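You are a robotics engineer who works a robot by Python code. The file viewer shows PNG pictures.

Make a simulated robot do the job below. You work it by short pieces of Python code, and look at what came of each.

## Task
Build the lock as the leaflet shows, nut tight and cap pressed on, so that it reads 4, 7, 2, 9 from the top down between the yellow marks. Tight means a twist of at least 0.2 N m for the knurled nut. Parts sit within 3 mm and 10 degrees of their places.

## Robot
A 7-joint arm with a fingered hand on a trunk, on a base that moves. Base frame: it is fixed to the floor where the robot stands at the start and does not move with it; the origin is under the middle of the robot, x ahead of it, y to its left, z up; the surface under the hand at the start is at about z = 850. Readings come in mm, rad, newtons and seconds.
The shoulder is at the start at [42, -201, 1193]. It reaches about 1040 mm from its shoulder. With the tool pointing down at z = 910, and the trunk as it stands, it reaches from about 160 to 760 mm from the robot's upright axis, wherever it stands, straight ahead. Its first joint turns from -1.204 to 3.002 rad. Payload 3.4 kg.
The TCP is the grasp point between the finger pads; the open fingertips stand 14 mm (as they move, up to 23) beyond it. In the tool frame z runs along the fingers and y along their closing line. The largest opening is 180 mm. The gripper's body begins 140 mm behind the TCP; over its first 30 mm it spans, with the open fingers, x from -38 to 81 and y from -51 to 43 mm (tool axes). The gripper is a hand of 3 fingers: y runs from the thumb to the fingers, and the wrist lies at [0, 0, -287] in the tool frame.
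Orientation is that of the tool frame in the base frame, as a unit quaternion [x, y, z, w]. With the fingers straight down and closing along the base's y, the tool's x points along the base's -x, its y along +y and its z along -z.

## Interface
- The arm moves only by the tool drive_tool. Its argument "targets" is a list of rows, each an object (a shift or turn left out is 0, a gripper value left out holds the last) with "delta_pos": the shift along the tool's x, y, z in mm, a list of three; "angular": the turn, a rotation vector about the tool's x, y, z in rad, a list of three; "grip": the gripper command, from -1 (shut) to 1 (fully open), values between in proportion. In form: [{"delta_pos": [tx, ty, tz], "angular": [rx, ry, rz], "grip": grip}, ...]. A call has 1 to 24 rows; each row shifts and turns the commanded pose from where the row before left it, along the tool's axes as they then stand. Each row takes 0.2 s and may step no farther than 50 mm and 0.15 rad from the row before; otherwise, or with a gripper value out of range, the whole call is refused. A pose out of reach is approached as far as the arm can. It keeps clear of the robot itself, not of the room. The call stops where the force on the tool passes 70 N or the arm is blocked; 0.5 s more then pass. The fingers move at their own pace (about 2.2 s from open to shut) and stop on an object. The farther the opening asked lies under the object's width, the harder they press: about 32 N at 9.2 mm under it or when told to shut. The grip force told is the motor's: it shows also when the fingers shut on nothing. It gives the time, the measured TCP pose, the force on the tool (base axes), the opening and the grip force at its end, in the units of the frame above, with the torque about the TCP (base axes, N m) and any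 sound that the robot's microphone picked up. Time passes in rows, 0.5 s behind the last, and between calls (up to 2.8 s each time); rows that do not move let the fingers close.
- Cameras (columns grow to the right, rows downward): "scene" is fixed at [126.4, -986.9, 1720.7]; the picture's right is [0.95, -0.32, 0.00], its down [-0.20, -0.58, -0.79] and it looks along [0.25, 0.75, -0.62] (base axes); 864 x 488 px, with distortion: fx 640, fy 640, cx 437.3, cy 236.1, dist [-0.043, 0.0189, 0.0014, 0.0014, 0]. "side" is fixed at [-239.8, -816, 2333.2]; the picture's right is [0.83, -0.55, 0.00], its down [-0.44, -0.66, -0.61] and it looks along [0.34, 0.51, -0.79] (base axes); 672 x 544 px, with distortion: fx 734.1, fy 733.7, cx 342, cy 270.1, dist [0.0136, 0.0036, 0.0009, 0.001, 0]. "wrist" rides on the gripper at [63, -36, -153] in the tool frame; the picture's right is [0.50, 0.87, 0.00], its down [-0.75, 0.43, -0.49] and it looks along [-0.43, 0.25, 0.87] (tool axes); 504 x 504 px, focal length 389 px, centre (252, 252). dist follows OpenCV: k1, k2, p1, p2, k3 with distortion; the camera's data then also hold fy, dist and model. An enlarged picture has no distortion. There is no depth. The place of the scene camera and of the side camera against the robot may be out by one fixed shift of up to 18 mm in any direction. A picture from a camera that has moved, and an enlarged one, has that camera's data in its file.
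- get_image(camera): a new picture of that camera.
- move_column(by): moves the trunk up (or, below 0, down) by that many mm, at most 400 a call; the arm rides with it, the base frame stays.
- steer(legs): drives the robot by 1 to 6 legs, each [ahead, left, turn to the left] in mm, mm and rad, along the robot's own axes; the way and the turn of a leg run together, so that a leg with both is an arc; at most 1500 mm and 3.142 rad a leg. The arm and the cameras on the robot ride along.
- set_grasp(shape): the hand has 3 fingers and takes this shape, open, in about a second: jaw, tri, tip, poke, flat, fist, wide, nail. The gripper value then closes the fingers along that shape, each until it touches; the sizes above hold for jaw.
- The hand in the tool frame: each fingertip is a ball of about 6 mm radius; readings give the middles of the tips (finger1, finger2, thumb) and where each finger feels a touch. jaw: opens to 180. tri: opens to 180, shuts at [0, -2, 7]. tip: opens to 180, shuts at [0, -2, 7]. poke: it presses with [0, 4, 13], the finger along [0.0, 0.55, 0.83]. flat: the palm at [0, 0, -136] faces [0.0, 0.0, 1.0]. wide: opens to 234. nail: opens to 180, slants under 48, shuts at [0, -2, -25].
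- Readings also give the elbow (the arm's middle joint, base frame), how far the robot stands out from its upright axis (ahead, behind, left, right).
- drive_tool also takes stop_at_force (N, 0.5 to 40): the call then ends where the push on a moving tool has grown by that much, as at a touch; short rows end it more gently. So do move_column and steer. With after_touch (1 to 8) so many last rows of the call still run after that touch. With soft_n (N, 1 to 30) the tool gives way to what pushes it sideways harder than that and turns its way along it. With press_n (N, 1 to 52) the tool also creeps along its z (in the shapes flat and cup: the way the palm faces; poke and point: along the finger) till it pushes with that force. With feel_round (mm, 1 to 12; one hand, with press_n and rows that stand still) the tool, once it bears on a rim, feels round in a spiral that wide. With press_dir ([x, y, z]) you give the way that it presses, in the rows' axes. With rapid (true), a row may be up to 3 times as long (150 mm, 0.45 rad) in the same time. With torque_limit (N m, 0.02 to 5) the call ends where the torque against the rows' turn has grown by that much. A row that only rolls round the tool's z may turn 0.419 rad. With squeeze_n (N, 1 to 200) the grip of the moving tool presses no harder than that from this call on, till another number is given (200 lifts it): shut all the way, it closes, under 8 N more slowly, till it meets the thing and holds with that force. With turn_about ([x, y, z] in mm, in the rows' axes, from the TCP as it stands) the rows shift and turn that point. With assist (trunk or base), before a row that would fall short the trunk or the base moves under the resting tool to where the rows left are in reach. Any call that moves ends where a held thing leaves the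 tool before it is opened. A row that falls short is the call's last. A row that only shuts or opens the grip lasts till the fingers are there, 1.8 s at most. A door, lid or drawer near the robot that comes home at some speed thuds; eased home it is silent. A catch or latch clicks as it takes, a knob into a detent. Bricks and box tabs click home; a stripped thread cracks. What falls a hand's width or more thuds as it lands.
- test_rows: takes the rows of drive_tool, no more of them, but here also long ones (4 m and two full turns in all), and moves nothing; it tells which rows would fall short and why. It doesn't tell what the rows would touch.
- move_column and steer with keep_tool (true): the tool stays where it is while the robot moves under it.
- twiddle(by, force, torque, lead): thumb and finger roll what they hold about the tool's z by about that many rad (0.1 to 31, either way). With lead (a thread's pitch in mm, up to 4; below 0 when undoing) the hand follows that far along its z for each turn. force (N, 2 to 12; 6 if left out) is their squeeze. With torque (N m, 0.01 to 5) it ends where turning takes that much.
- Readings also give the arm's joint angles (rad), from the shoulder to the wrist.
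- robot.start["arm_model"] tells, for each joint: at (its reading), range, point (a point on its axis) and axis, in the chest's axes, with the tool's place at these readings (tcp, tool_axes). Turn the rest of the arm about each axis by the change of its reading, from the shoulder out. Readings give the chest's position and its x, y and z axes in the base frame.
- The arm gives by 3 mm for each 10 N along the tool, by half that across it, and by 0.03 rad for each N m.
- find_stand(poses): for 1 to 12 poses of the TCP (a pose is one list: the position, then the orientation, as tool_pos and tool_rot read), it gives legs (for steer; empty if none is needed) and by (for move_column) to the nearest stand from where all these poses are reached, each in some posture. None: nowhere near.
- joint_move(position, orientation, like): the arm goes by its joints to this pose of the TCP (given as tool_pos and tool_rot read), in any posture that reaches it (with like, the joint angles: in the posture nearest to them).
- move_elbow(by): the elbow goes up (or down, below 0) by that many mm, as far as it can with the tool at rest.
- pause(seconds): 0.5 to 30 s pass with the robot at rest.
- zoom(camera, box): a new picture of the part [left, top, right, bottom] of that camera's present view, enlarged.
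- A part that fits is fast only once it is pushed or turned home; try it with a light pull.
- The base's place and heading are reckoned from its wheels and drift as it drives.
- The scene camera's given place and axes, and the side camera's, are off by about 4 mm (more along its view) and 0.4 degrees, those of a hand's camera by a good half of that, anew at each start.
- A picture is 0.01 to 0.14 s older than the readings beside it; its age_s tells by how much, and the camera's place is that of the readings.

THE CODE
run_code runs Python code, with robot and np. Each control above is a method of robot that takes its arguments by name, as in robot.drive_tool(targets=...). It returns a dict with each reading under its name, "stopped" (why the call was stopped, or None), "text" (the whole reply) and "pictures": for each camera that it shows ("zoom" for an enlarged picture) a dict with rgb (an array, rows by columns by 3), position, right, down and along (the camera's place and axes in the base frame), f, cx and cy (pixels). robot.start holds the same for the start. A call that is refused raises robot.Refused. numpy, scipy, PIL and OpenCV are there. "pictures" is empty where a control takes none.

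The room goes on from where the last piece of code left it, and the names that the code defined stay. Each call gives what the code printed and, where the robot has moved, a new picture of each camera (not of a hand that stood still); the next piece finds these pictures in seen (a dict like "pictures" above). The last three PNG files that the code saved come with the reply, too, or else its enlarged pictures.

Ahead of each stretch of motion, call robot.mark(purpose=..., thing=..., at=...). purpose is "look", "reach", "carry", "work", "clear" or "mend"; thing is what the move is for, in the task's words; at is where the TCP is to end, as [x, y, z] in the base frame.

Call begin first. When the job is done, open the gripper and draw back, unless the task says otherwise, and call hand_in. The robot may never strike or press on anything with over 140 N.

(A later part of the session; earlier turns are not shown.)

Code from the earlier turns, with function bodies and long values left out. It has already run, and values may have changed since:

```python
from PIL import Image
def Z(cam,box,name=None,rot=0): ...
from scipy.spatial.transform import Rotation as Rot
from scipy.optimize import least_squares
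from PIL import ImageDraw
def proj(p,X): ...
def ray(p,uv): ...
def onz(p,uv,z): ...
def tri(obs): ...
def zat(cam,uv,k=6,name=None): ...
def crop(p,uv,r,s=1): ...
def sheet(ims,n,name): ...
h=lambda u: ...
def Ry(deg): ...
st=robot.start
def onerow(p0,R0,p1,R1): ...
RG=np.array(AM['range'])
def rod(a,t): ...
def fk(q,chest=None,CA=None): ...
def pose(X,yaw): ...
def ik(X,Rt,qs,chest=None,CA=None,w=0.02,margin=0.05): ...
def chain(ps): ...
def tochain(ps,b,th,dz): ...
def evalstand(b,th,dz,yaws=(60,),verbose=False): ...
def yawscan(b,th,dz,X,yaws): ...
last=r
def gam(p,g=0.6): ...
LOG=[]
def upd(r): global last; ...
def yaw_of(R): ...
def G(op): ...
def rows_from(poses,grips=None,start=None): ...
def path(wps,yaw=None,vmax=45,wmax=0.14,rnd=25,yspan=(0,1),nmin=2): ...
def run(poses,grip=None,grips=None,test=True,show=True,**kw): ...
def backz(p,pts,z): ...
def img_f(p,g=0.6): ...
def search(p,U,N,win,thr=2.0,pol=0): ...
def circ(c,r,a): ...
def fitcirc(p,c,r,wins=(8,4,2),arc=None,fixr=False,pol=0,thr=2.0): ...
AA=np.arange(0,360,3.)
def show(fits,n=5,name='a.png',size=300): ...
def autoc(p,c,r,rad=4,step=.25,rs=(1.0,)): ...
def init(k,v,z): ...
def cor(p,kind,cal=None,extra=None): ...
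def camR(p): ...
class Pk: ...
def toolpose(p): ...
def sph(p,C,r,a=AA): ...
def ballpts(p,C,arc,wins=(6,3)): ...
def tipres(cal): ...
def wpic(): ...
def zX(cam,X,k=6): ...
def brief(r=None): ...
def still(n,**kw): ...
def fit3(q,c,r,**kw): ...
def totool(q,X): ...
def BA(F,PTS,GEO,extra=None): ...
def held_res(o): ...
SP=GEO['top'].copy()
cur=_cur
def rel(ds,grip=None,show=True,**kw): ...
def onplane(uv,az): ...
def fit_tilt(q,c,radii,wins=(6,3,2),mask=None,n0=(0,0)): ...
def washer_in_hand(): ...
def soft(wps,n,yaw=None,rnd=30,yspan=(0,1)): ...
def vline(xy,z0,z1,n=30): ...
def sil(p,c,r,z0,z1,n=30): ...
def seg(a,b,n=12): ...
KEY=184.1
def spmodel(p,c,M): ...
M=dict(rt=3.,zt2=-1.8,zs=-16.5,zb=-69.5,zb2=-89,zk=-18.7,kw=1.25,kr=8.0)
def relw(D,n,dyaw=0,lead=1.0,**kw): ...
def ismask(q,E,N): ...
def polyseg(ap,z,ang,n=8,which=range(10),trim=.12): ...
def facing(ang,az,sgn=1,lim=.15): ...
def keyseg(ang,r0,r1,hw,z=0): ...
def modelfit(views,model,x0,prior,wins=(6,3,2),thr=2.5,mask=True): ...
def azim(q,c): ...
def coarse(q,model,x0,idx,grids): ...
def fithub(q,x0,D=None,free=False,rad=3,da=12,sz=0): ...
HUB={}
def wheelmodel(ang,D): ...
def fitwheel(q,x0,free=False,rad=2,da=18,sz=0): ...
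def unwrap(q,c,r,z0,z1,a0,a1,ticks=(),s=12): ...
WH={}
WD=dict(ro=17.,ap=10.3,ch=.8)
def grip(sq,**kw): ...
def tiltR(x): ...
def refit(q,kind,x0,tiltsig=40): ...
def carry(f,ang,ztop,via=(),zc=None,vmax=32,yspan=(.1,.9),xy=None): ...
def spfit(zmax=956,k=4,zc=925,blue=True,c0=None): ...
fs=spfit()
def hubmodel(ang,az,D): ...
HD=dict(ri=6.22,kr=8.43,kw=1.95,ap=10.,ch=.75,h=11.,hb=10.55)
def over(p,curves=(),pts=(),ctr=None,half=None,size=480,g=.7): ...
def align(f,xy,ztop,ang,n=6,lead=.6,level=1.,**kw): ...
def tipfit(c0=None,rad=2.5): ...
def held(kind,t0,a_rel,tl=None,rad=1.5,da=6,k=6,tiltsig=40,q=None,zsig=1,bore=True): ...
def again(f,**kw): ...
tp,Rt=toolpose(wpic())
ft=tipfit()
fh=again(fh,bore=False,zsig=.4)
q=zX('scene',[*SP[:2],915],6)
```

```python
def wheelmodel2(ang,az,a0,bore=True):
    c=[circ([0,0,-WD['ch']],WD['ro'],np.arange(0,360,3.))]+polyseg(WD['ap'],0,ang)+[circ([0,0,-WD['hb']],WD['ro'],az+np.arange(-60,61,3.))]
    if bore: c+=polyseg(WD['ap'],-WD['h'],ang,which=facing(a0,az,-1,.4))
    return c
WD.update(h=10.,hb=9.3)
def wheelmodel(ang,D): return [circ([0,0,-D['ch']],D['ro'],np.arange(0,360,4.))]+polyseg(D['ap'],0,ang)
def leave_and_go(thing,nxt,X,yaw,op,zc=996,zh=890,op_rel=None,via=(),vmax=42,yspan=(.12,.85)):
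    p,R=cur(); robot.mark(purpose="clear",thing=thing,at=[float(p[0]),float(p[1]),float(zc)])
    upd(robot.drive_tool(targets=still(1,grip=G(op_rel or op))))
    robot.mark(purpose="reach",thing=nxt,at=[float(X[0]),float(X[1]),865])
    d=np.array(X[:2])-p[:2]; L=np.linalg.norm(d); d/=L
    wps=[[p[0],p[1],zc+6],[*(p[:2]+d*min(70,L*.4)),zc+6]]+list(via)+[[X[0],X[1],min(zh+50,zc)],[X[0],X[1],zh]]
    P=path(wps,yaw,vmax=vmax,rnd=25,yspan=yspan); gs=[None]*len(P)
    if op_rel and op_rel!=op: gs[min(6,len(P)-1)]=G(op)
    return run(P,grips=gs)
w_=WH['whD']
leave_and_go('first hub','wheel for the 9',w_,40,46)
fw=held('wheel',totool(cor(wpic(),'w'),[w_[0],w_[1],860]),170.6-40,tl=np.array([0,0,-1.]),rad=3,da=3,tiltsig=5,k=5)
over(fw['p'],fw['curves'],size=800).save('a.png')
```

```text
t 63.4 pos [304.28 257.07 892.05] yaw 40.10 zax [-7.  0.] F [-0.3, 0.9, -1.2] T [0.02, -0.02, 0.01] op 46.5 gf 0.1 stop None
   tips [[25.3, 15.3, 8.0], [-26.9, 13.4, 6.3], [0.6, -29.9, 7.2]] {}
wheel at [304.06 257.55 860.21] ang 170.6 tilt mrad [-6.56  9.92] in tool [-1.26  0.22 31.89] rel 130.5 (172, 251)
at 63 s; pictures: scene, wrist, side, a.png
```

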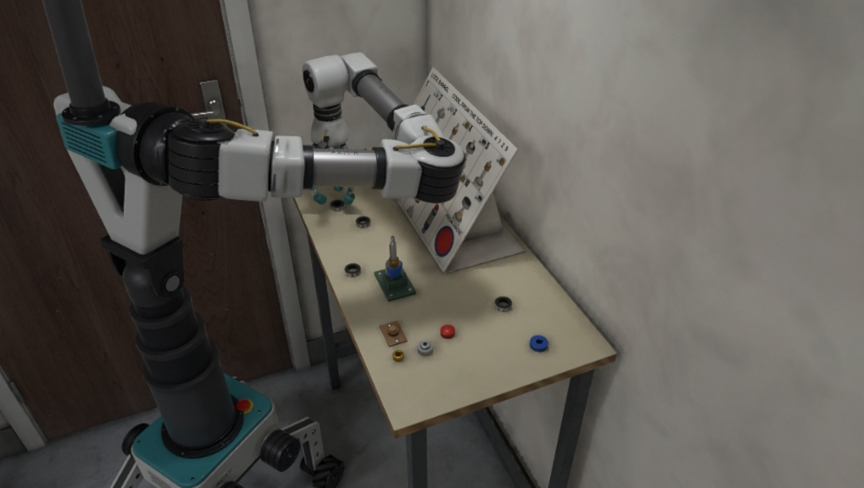

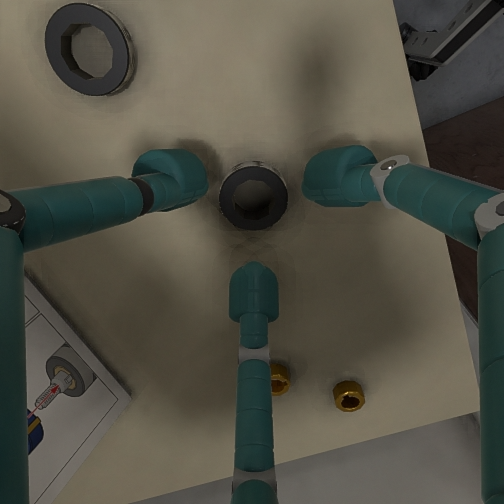

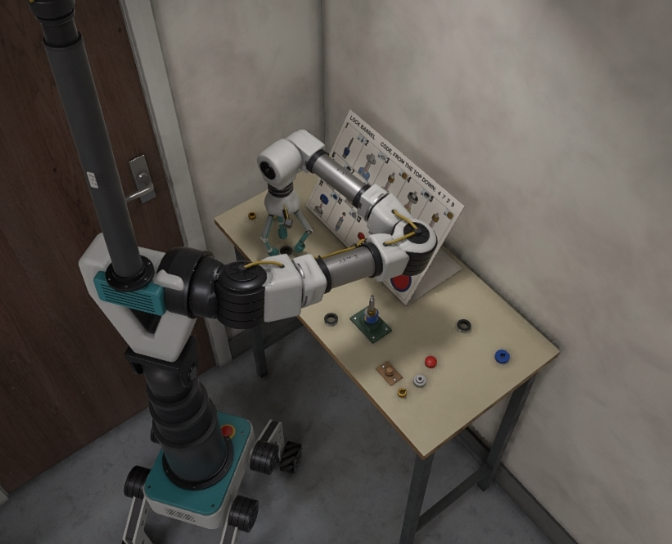

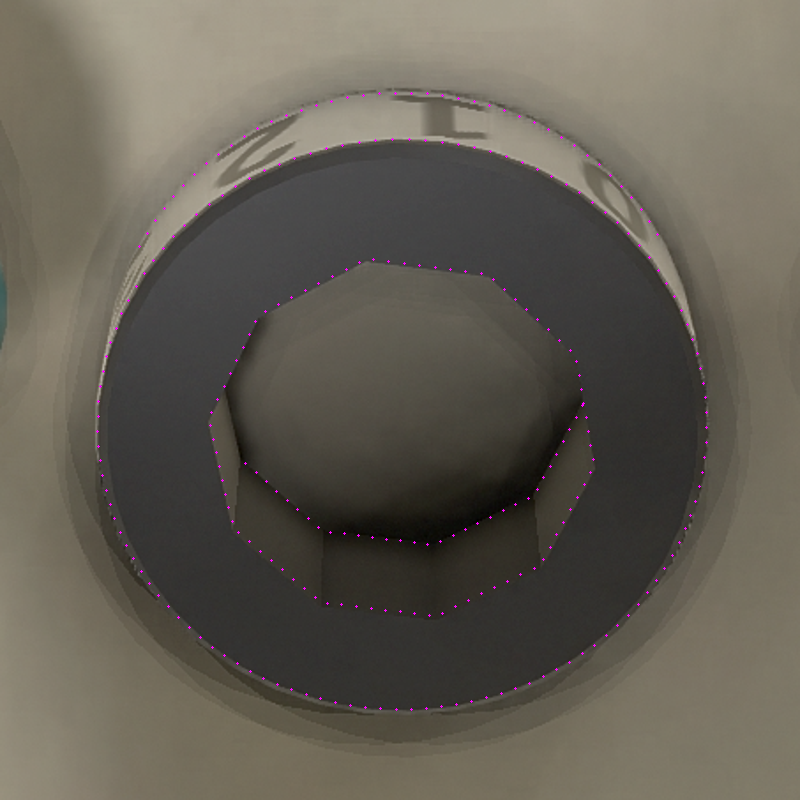

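```python
q=fw['p']; az=azim(q,fw['x']); ks=['ro','ap','ch','h','hb']
def mdl(x,i):
    old=dict(WD); WD.update(zip(ks,x[4:])); c=[cc+x[:3] for cc in wheelmodel2(x[3],az,170.6)]; WD.update(old); return c
x,sd,n=modelfit([q],mdl,np.r_[fw['x'][:4],[WD[k] for k in ks]],[3,3,.01,5,.2,.2,.5,1,1],wins=(4,3,2),thr=1.8); print(x,n,last['elbow'])
WD.update(zip(ks,x[4:]))
def stackview(name='b.png',extra=()):
    q=zX('scene',[*SP[:2],930],6); q2=zX('side',[*SP[:2],930],6)
    cs=[circ([*SP[:2],z],r_,np.arange(200,320,6.)) for z,r_ in extra]
    sheet([over(q,cs,ctr=proj(q,[*SP[:2],932])[0],half=150,size=750),over(q2,[],ctr=proj(q2,[*SP[:2],932])[0],half=130,size=750)],2,name); return q,q2
qs,qd=stackview()
fhs=fithub(qs,np.r_[SP[:2],915.5,184],rad=1,da=8); print('hub on spindle',fhs['x'][:4],fhs['n'])
def down_to(f,ztool,ctr=(0,1.8)):
    tp,Rt=toolpose(f['p']); R=Rot.from_matrix(Rt); R1=Ry(yaw_of(R)); tg=f['x'][:3]-R1.apply([ctr[0],ctr[1],ztool]); D=tg-tp; rv=(R1*R.inv()).as_rotvec()
    n=6; u=np.arange(1,n+1)/n; s=np.array([.15,.42,.69,.87,.96,1]); sl=np.minimum(u*2,1)
    rows=rows_from([(tp+[D[0]*b,D[1]*b,D[2]*a],Rot.from_rotvec(rv*b)*R) for a,b in zip(s,sl)],start=(tp,R))
    upd(robot.drive_tool(targets=rows,stop_at_force=3)); brief()
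down_to(fw,4.0)
fw0=held('wheel',[0,1.8,4.2],130.5,tl=np.array([0,0,-1.]),rad=2,da=3,tiltsig=5,k=4.5)
```

```text
[304.12 257.71 860.21 170.74  17.01  10.33   1.31  10.93  10.26] (212, 253) [431.5, -70.3, 1127.2]
hub on spindle [359.6  -45.74 915.5  184.28] (104, 121)
t 65.2 pos [306.1  257.91 864.5 ] yaw 40.11 zax [-0. -1.] F [-0.8, -0.6, 0.6] T [0.01, -0.02, 0.01] op 46.5 gf 0.0 stop None
   tips [[25.3, 15.3, 8.0], [-26.9, 13.4, 6.3], [0.2, -29.1, 7.0]] {'touch': [None, None, [0.1, -32.2, 14.1]]}
wheel at [305.07 256.71 860.06] ang 170.8 tilt mrad [-1.49  2.93] in tool [0.9  0.37 4.05] rel 130.7 (214, 257)
at 65 s; pictures: scene, wrist, side, b.png
```

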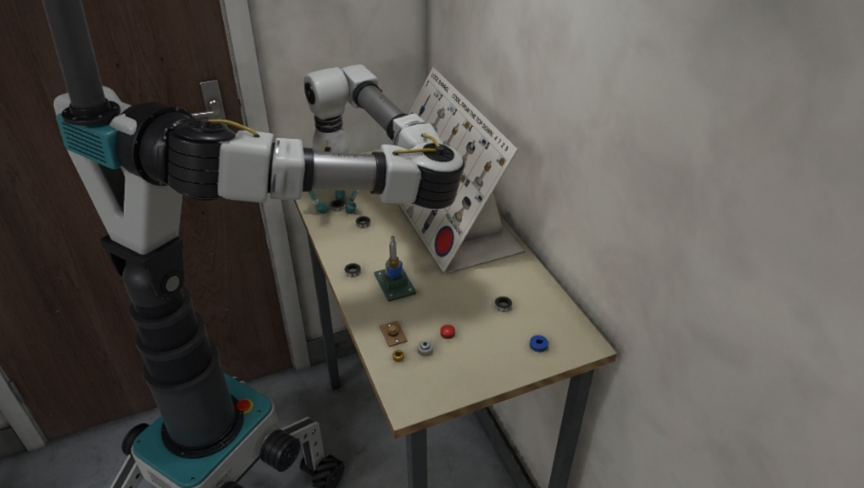

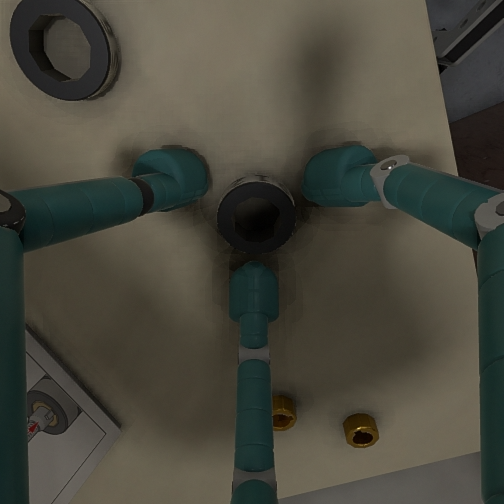

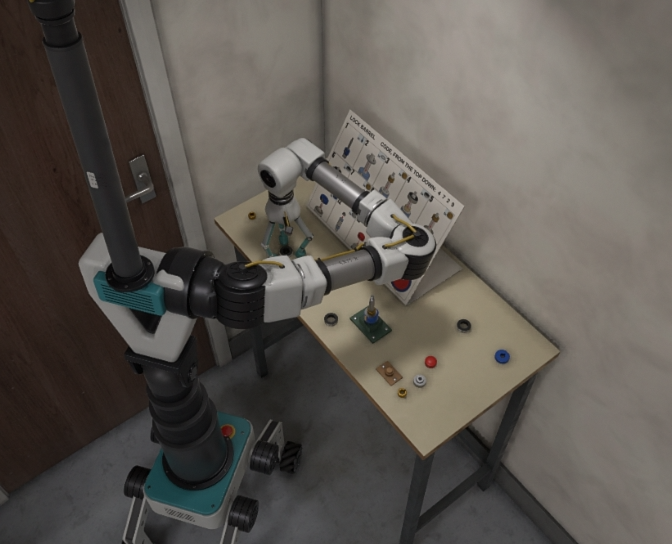

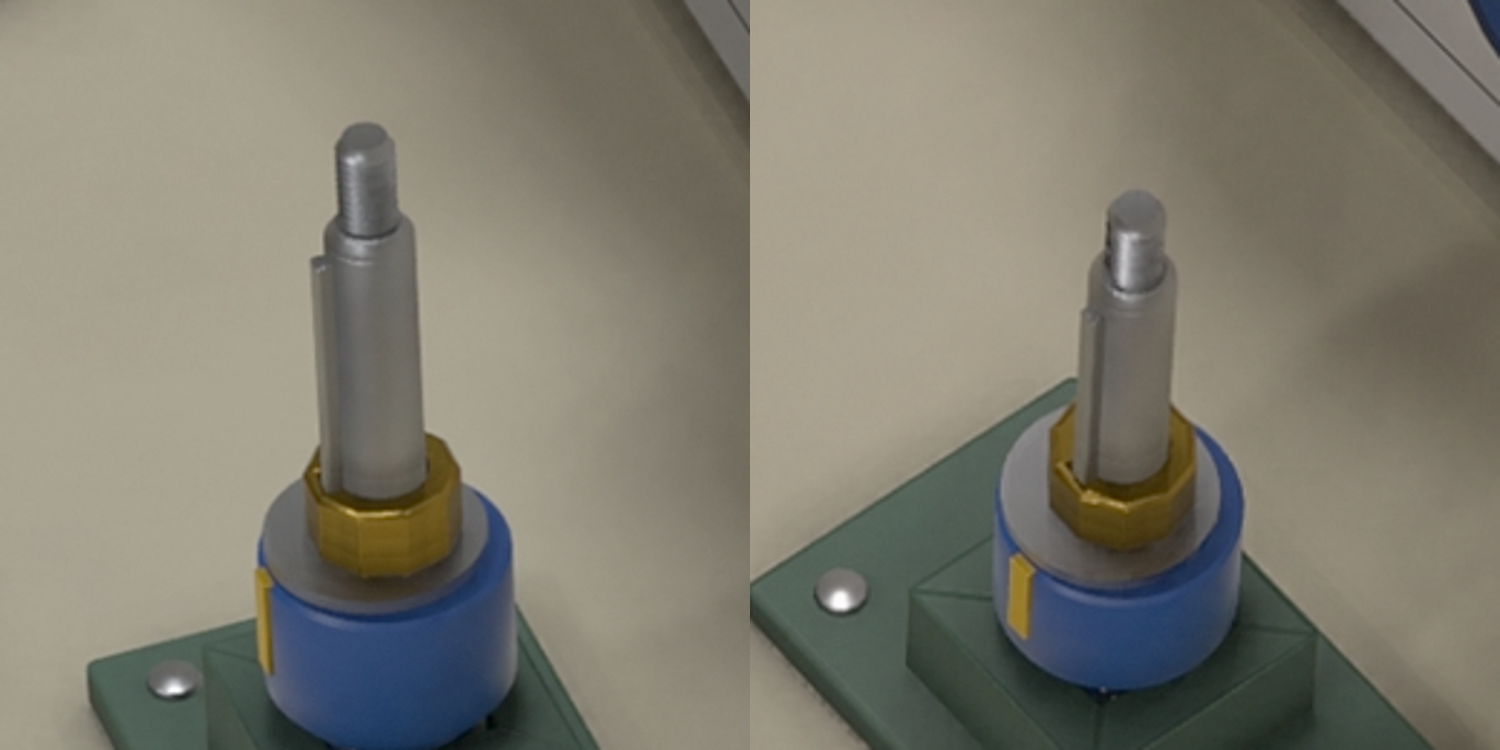

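```python
robot.mark(purpose="work",thing="grip the wheel for the 9",at=[305.,257.,864.5])
grip(12)
fw=held('wheel',[0,1.5,4.],130.7,rad=2,da=6,k=4.5)
im1=over(fw['p'],fw['curves'],size=700)
robot.mark(purpose="carry",thing="wheel for the 9",at=[float(SP[0]),float(SP[1]),919])
carry(fw,184.2,986,vmax=35)
fw=held('wheel',fw['t'],fw['a'],tl=fw['tl'],rad=1.5,da=3,tiltsig=20,k=4.5); ft=tipfit()
sheet([im1,over(fw['p'],fw['curves']+ft['curves'],size=700)],2,'a.png')
```

```text
t 66.8 pos [306.11 257.79 864.47] yaw 40.11 zax [ 1. -0.] F [-1.1, -0.5, 1.5] T [-0.02, 0.0, 0.0] op 29.7 gf 11.7 stop None
   tips [[18.6, 11.4, 6.7], [-17.7, 10.0, 6.6], [-0.6, -17.8, 5.9]] {'mean force': [-0.44, -0.09, 1.09], 'touch': [[15.4, 9.8, 6.7], [-15.4, 8.6, 7.0], [0.0, -14.1, 5.9]]}
wheel at [304.13 257.73 860.63] ang 169.0 tilt mrad [-29.77 -10.11] in tool [0.9  1.87 3.41] rel 128.9 (178, 203)
t 69.9 pos [360.66 -48.14 989.83] yaw 54.79 zax [ 3. -2.] F [0.0, -0.6, -0.1] T [0.0, 0.01, 0.0] op 29.6 gf 12.1 stop None
   tips [[18.6, 11.4, 6.7], [-17.7, 10.0, 6.6], [-0.6, -17.8, 5.9]] {'touch': [[14.7, 10.2, 6.9], [-13.5, 8.9, 6.7], [0.4, -13.4, 6.5]]}
wheel at [358.01 -48.79 986.73] ang 184.5 tilt mrad [-21.66 -24.48] in tool [1.23 1.73 3.03] rel 129.7 (183, 216)
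tip [359.65 -47.39 971.57] (149, 162)
at 70 s; pictures: scene, wrist, side, a.png
```

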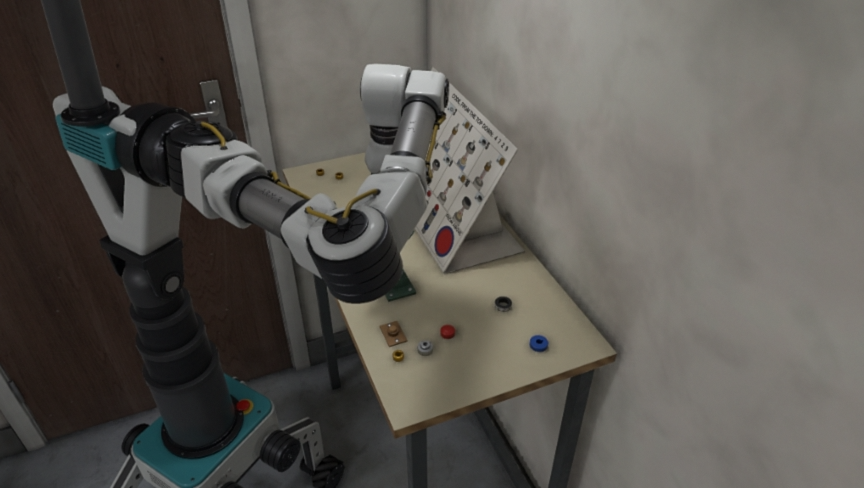

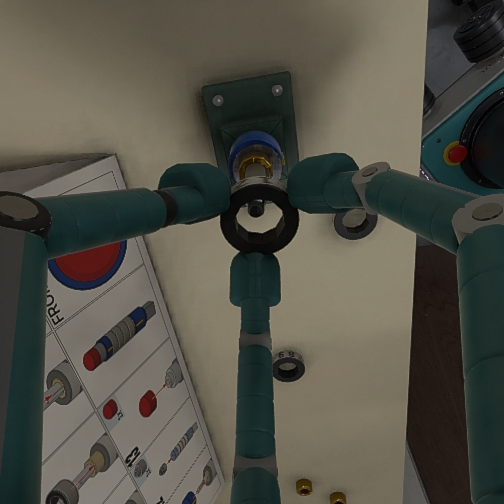

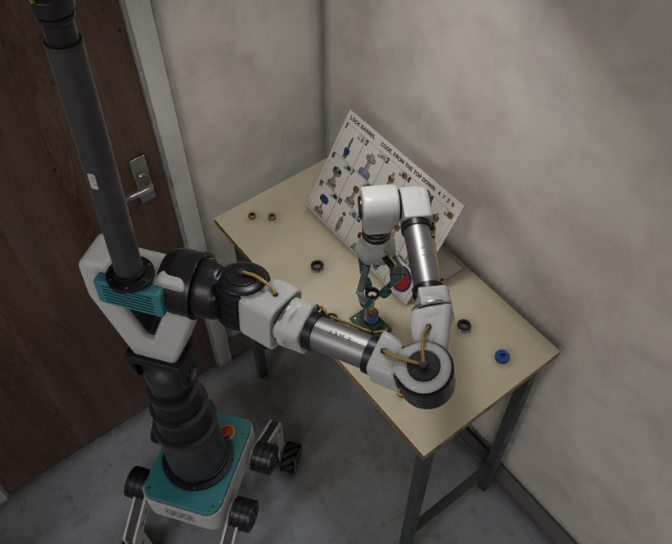

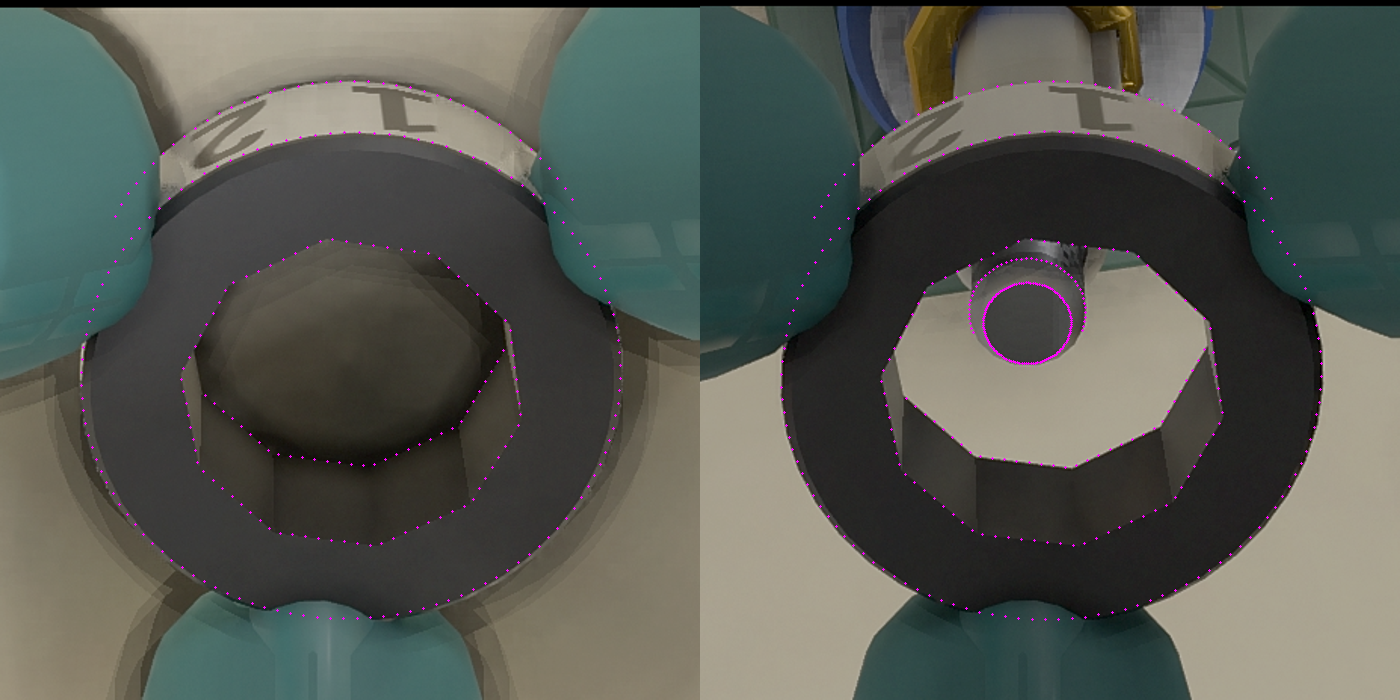

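```python
def brief(r=None):
    r=r or last; p,R=cur()
    ex={k:v for k,v in r.items() if k not in st and k!='pictures' and not k.startswith('joints allow') and not k.startswith('stopped')}
    print('t',r['time'],'pos',p,'yaw %.2f'%yaw_of(R),'zax',np.round(R.apply([0,0,1])[:2]*1000),'F',r['wrist_force'],'T',r['torque'],'op',r['opening'],'gf',r['grasp_force'],'stop',r['stopped'],'elbow',r['elbow'],ex)
def spfit2(zlo,k=3.2):
    """tip, cone and shaft above a held part whose top is at zlo"""
    q=zX('wrist',[*SP[:2],(zlo+975)/2+4],k); az=azim(q,SP)
    def model(x,i):
        c=x[:3]; return [circ(c,2.98,AA),circ(c+[0,0,-1.8],4,az+np.arange(-100,101,5.))]+(sil(q,c,6,c[2]+zlo+3-SP[2],c[2]-17.5,30) if zlo<948 else [])
    g=np.arange(-3,3.01,.1); x=coarse(q,model,np.r_[SP,0],(0,1,3),(g,g,[0]))
    x,sd,n=modelfit([q],model,x,[3,3,.5,0],wins=(3,2),thr=1.5); print('spindle',x[:3],sd[:3],n)
    return dict(x=x[:3],p=q,curves=model(x,0))
HT=915.5
align(fw,ft['x'],HT+10.5+2.5,184.2,n=12,lead=.3,stop_at_force=4)
fw=again(fw,k=4.5,bore=False,zsig=.2); fs=spfit2(HT+13); print('error',(fs['x']-fw['x'][:3])[:2])
sheet([over(fw['p'],fw['curves'],size=750),over(fs['p'],fs['curves'],ctr=(252,252),half=250,size=750)],2,'a.png')
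```

```text
shift [  1.64   1.41 -58.23] turn deg [ 1.24  1.4  -0.31]
t 73.1 pos [361.35 -46.54 932.33] yaw 54.86 zax [-16.  25.] F [0.2, 0.3, -0.5] T [-0.02, 0.03, 0.01] op 29.8 gf 12.1 stop None elbow [220.3, -374.9, 1227.8] {'touch': [[15.3, 10.2, 6.2], [-13.3, 8.6, 7.6], [0.1, -13.7, 6.0]]}
wheel at [359.41 -46.11 929.79] ang 184.1 tilt mrad [ 3.43 -0.76] in tool [1.16 1.8  2.8 ] rel 129.3 (142, 177)
spindle [359.98 -46.55 972.1 ] [0.02 0.24 0.37] (117, 133)
error [ 0.57 -0.43]
at 73 s; pictures: scene, wrist, side, a.png
```

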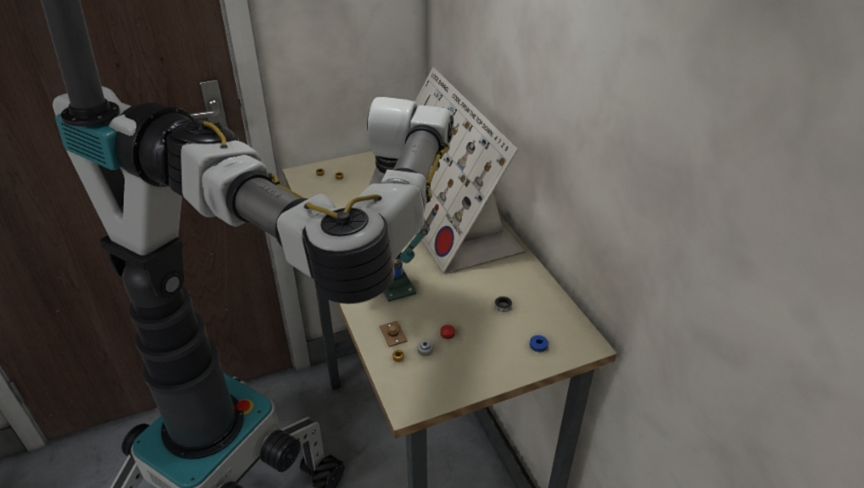

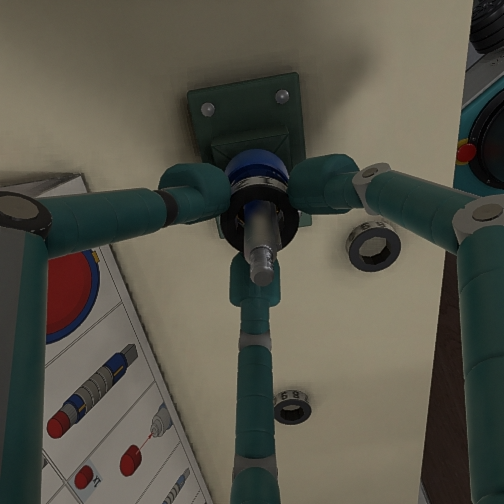

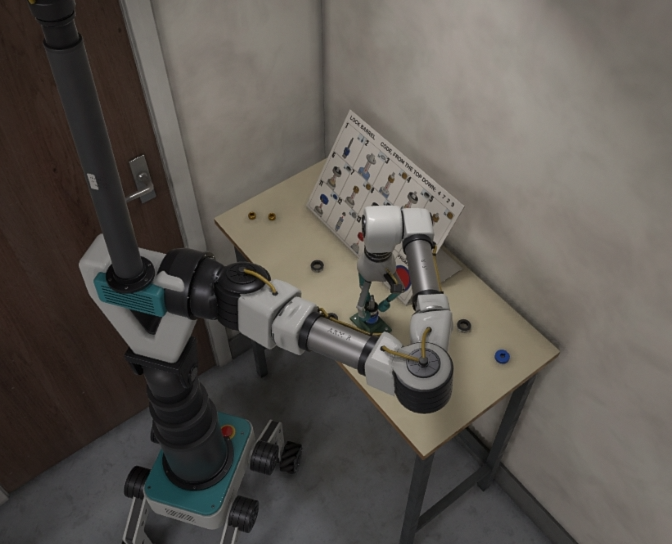

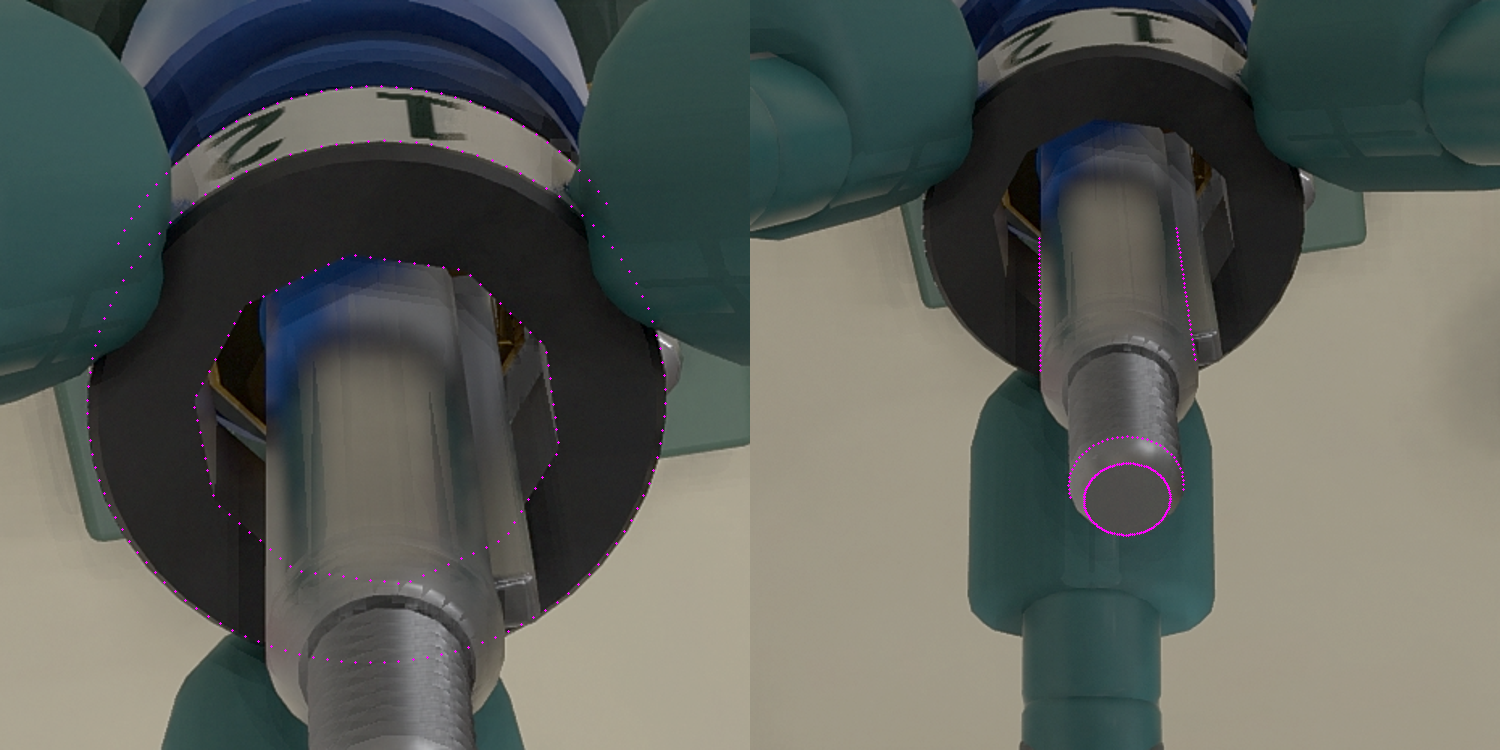

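```python
align(fw,fs['x'],914.6,184.2,n=8,lead=.25,level=0,stop_at_force=4)
fw=again(fw,k=4.5,bore=False,zsig=.4); fs=spfit2(HT); print('error',(fs['x']-fw['x'][:3]))
q=zX('side',[*SP[:2],915],6)
sheet([over(fw['p'],fw['curves'],size=750),over(q,[circ([*SP[:2],915],17,AA)],half=100,size=750)],2,'a.png')
```

```text
shift [  0.57  -0.43 -15.19] turn deg [0.   0.   0.06]
t 75.3 pos [361.56 -46.32 918.74] yaw 54.87 zax [-16.  25.] F [0.7, -0.1, 1.0] T [-0.05, -0.02, 0.04] op 29.3 gf 12.0 stop stopped in row 8: the force on the tool changed by as much as was asked; the commanded pose now lies on the row's line, as far along as the tool got elbow [217.8, -372.7, 1225.4] {'touch': [[15.2, 11.2, 6.9], [-14.2, 8.2, 7.6], [-0.3, -13.9, 6.6]]}
wheel at [358.5  -46.15 916.43] ang 184.3 tilt mrad [-3.09  5.82] in tool [1.29 1.88 2.58] rel 129.5 (128, 152)
spindle [358.7  -46.02 971.3 ] [0.02 0.22 0.28] (143, 153)
error [ 0.2   0.13 54.87]
at 75 s; pictures: scene, wrist, side, a.png
```

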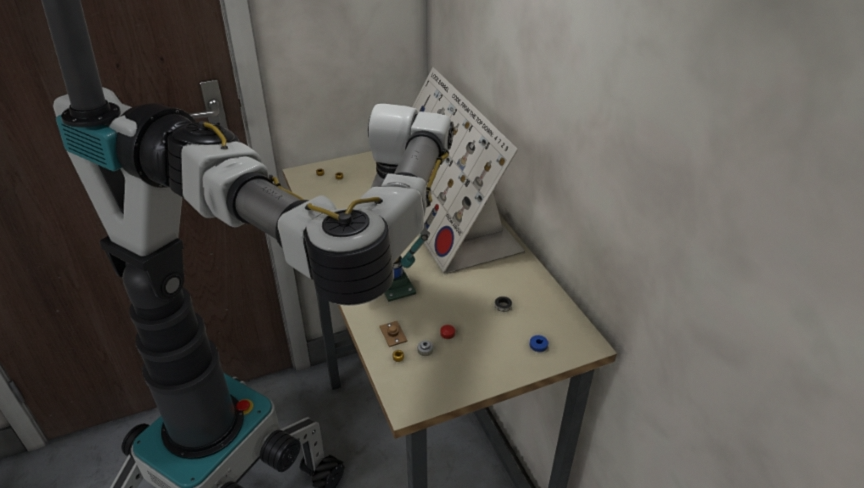

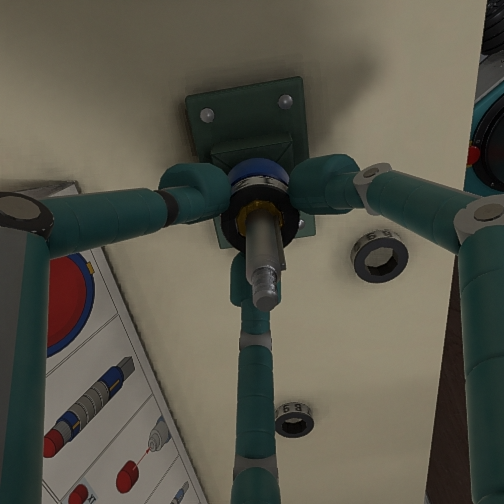

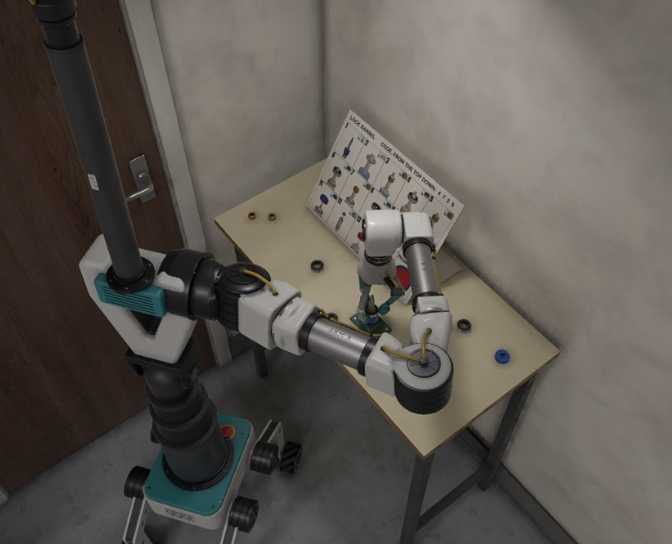

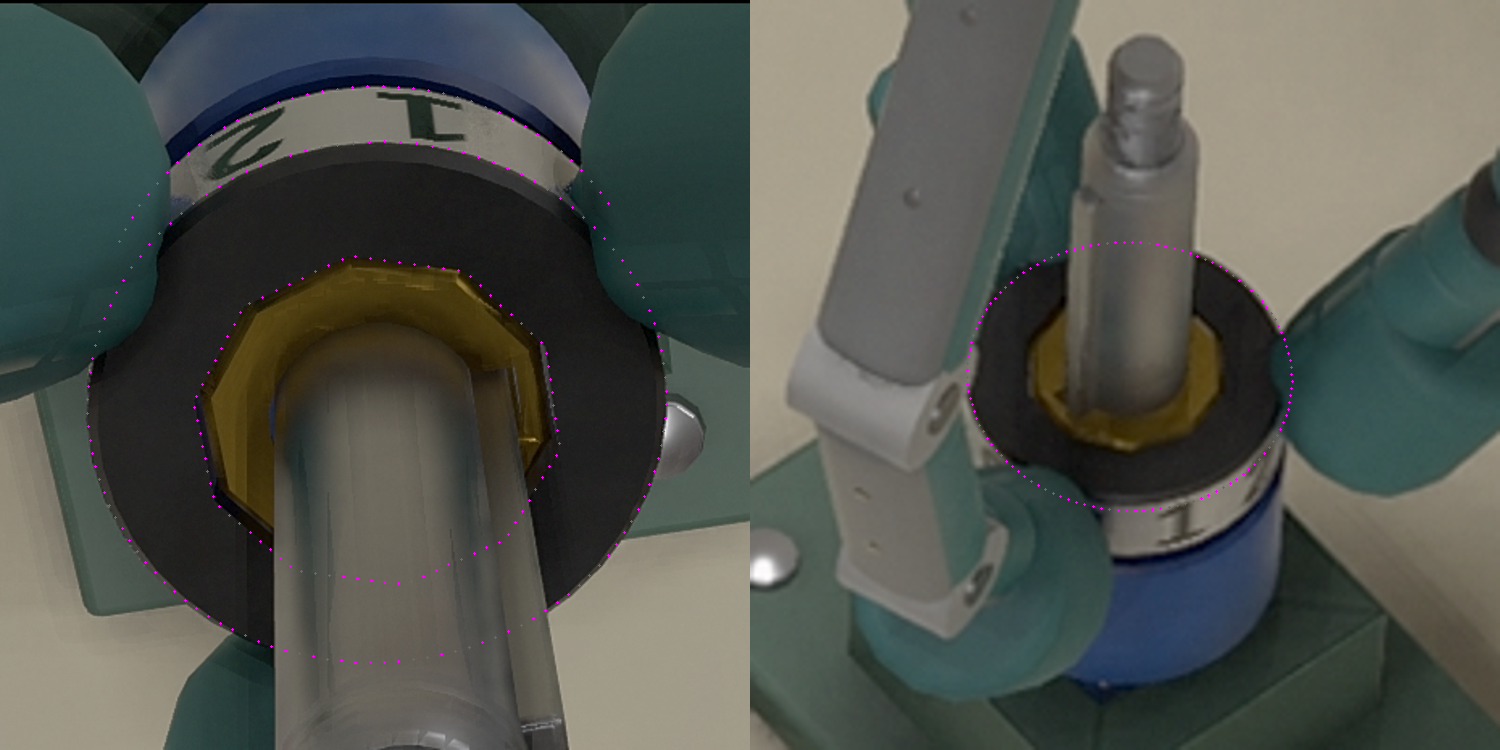

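```python
for l in LOG[-14:]: print(l['tool_pos'],l['joint angles'],l['elbow'])
ch=np.array(last['chest position']); CA=np.array(last['chest axes']).T
qD=np.array([l for l in LOG if l['tool_pos'][1]>250][-1]['joint angles'])
for nm,X,yaw in [('whD',[304,257,865],40),('hubC',[334.7,384,865],50),('hubD',[291.7,417,865],130)]:
    print(nm); qs_=qD.copy()
    for ez in [1250,1200,1150,1100,1050,1000]:
        def f_(q):
            p,R,pts=fk(q,ch,CA); return np.r_[p-X,300*Rot.from_matrix(R@Ry(yaw).as_matrix().T).as_rotvec(),.3*(pts[3][2]-ez)]
        s=least_squares(f_,np.clip(qs_,RG[:,0]+.01,RG[:,1]-.01),bounds=(RG[:,0],RG[:,1])); print(ez,s.x,fk(s.x,ch,CA)[2][3],round(np.linalg.norm(s.fun),1))
```

```text
[344.8, 38.6, 888.0] [0.756, 1.632, -0.759, 2.306, -1.587, 1.491, 2.531] [313.1, -308.4, 1211.2]
[342.9, 39.3, 864.9] [0.721, 1.62, -0.792, 2.304, -1.639, 1.445, 2.541] [314.4, -309.1, 1200.8]
[342.8, 39.3, 864.7] [0.719, 1.62, -0.792, 2.304, -1.639, 1.445, 2.541] [314.4, -309.1, 1200.8]
[360.9, -47.7, 989.1] [0.993, 2.021, -0.834, 2.26, -1.292, 1.501, 1.67] [205.0, -368.5, 1297.1]
[361.0, -48.6, 972.3] [1.005, 2.035, -0.934, 2.225, -1.26, 1.436, 1.578] [194.4, -367.6, 1292.1]
[362.4, -46.8, 964.7] [0.997, 2.025, -0.948, 2.231, -1.283, 1.417, 1.573] [200.2, -367.9, 1292.2]
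[361.9, -47.3, 920.0] [0.976, 1.998, -1.056, 2.241, -1.367, 1.316, 1.602] [211.0, -365.7, 1286.8]
[362.1, -47.0, 919.5] [0.976, 1.998, -1.058, 2.241, -1.367, 1.314, 1.6] [210.1, -363.8, 1287.2]
[305.1, 257.6, 892.0] [1.36, 0.88, -1.258, 2.061, -1.686, 1.733, 2.717] [431.5, -70.3, 1127.2]
[306.2, 258.8, 864.9] [1.319, 0.878, -1.283, 2.053, -1.744, 1.698, 2.707] [427.7, -70.7, 1117.1]
[306.2, 258.7, 864.9] [1.318, 0.878, -1.283, 2.053, -1.744, 1.698, 2.705] [427.7, -70.7, 1117.1]
[361.2, -47.5, 989.9] [1.461, 1.887, -1.159, 2.258, -1.382, 1.719, 1.712] [225.9, -368.9, 1219.4]
[361.1, -46.8, 932.1] [1.389, 1.918, -1.297, 2.265, -1.461, 1.532, 1.674] [220.3, -374.9, 1227.8]
[362.3, -46.4, 918.5] [1.389, 1.918, -1.325, 2.265, -1.48, 1.508, 1.67] [217.8, -372.7, 1225.4]
whD
1250 [ 1.9   0.85 -2.    2.04 -1.52  1.29  2.73] [ 431.75  -61.38 1250.  ] 0.0
1200 [ 1.7   0.89 -1.75  2.04 -1.6   1.44  2.73] [ 435.14  -71.27 1200.  ] 0.0
1150 [ 1.47  0.9  -1.48  2.04 -1.68  1.59  2.72] [ 432.41  -75.82 1150.  ] 0.0
1100 [ 1.26  0.87 -1.21  2.05 -1.76  1.74  2.69] [ 423.62  -75.09 1100.  ] 0.0
1050 [ 1.06  0.81 -0.96  2.05 -1.86  1.89  2.65] [ 408.31  -68.7  1050.  ] 0.0
1000 [ 0.92  0.74 -0.78  2.06 -1.94  2.01  2.6 ] [ 390.91  -60.59 1010.75] 3.5
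hubC
1250 [ 1.85  0.55 -1.97  1.64 -1.41  1.28  2.43] [ 423.94   52.66 1250.  ] 0.0
1200 [ 1.68  0.59 -1.73  1.64 -1.55  1.43  2.45] [ 430.22   43.64 1200.  ] 0.0
1150 [ 1.51  0.6  -1.49  1.64 -1.68  1.59  2.44] [ 428.7    39.86 1150.  ] 0.0
1100 [ 1.34  0.57 -1.25  1.65 -1.82  1.74  2.41] [ 419.45   41.27 1100.  ] 0.0
1050 [ 1.17  0.52 -1.01  1.66 -1.97  1.9   2.36] [ 401.69   48.37 1050.  ] 0.0
1000 [ 1.06  0.46 -0.84  1.67 -2.09  2.01  2.3 ] [ 383.04   55.96 1014.13] 4.6
hubD
1250 [ 1.84  0.44 -1.95  1.62 -1.4   1.28  1.13] [ 411.77   95.45 1250.  ] 0.0
1200 [ 1.68  0.48 -1.73  1.62 -1.54  1.43  1.14] [ 419.08   87.14 1200.  ] 0.0
1150 [ 1.52  0.48 -1.5   1.62 -1.68  1.59  1.14] [ 417.99   83.26 1150.  ] 0.0
1100 [ 1.36  0.46 -1.28  1.63 -1.82  1.74  1.11] [ 408.59   83.76 1100.  ] 0.0
1050 [ 1.2   0.41 -1.06  1.64 -1.98  1.9   1.06] [ 390.01   89.07 1050.  ] 0.0
1000 [ 1.09  0.36 -0.9   1.65 -2.1   2.01  1.  ] [ 370.6    94.7  1014.35] 4.7
at 75 s; pictures: none, as the robot has not moved
```

```python
UP=np.array([0,0,-1.])
def look(kind,X,ang,k):
    tp,Rt=toolpose(wpic()); y=yaw_of(Rot.from_matrix(Rt))
    return held(kind,(np.array(X[:3])-tp)@Rt,ang-y,tl=np.array([0,0,1.])@Rt,rad=3,da=3,tiltsig=2,k=k)
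hb=HUB['hubC']
leave_and_go('wheel for the 9','second hub',hb,50,32,op_rel=44)
fh=look('hub',hb,hb[3],6)
qs,qd=stackview()
over(fh['p'],fh['curves'],size=600).save('a.png')
```

```text
t 80.2 pos [337.09 383.41 891.11] yaw 50.06 zax [-9. -5.] F [0.5, 0.2, -0.1] T [-0.02, -0.01, 0.01] op 30.1 gf 0.1 stop None elbow [424.6, 43.6, 1137.9] {}
hub at [336.16 384.42 859.32] ang 180.8 tilt mrad [0.24 0.86] in tool [-1.    1.71 30.89] rel 130.8 (115, 186)
at 80 s; pictures: scene, wrist, side, b.png, a.png
```

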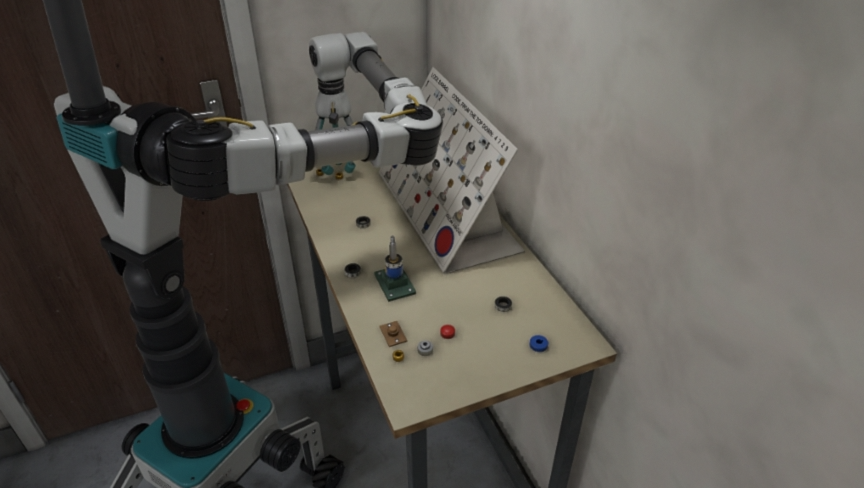

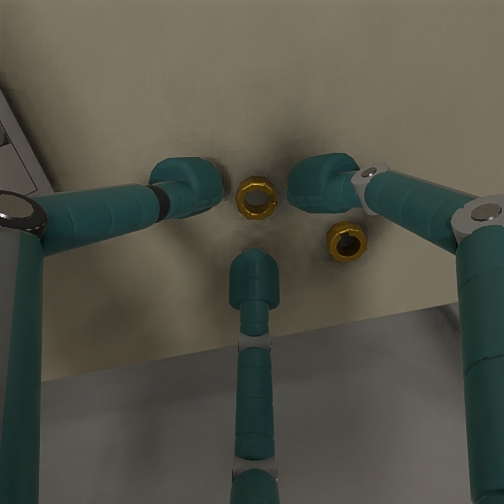

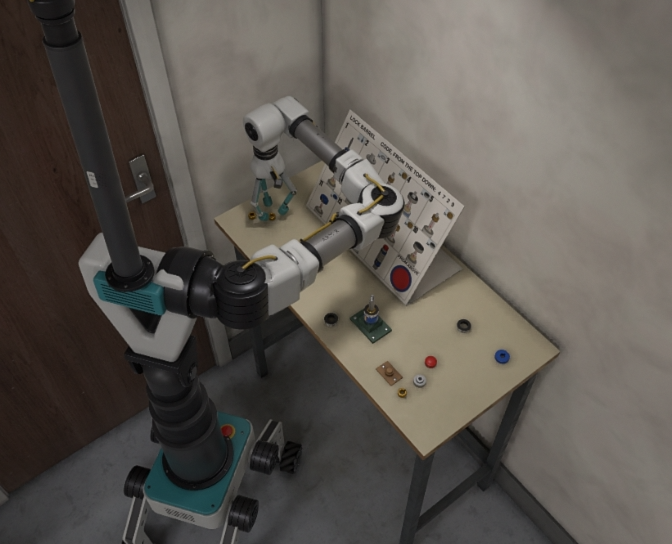

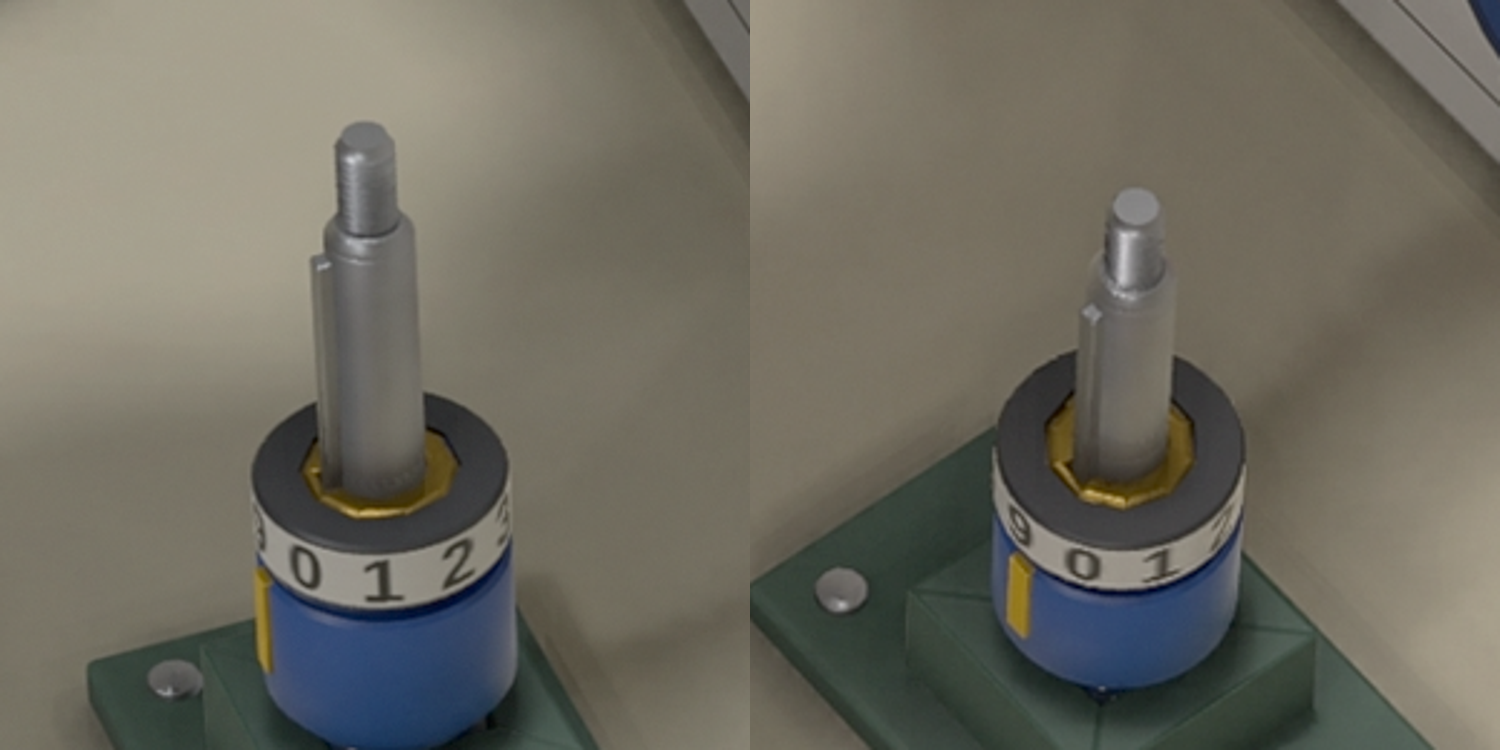

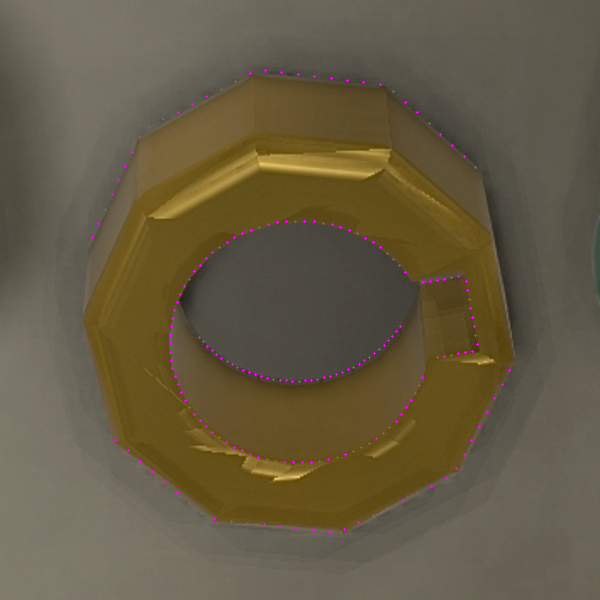

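```python
down_to(fh,3.7,(.1,2.0))
robot.mark(purpose="work",thing="grip the second hub",at=[335.,384.,864.5])
grip(11)
fh=held('hub',[0,2,3.2],fh['a'],rad=1.5,da=6); im1=over(fh['p'],fh['curves'],size=600,half=190)
if last['grasp_force']>5 and 15<last['opening']<22 and fh['n'][0]>70:
    robot.mark(purpose="carry",thing="second hub",at=[float(SP[0]),float(SP[1]),930])
    carry(fh,KEY,987,vmax=38)
    fh=held('hub',fh['t'],fh['a'],rad=1,da=3); STACK=12; fs=spfit()
    sheet([im1,over(fh['p'],fh['curves'],size=600,half=190),over(fs['p'],fs['curves'],ctr=(252,252),half=250,size=600)],3,'a.png')
else: im1.save('a.png')
```

```text
t 81.8 pos [336.66 385.74 865.02] yaw 50.03 zax [1. 3.] F [-0.4, -0.1, 2.3] T [-0.06, 0.04, -0.01] op 30.2 gf 0.1 stop None elbow [427.4, 43.0, 1126.7] {'touch': [[18.9, 10.5, 14.8], None, [1.2, -23.8, 14.7]]}
t 82.7 pos [337.11 384.95 864.9 ] yaw 50.09 zax [3. 2.] F [-0.5, -0.1, 4.2] T [0.03, -0.02, -0.01] op 12.0 gf 9.5 stop None elbow [427.4, 43.0, 1126.7] {'mean force': [0.2, -1.07, 3.9], 'touch': [[11.9, 5.1, 10.7], [-11.4, 7.0, 11.3], [0.9, -10.8, 10.6]]}
hub at [336.54 384.22 862.9 ] ang 183.2 tilt mrad [-61.62  23.82] in tool [0.83 0.08 2.41] rel 133.1 (70, 107)
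at 83 s; pictures: scene, wrist, side, a.png
```

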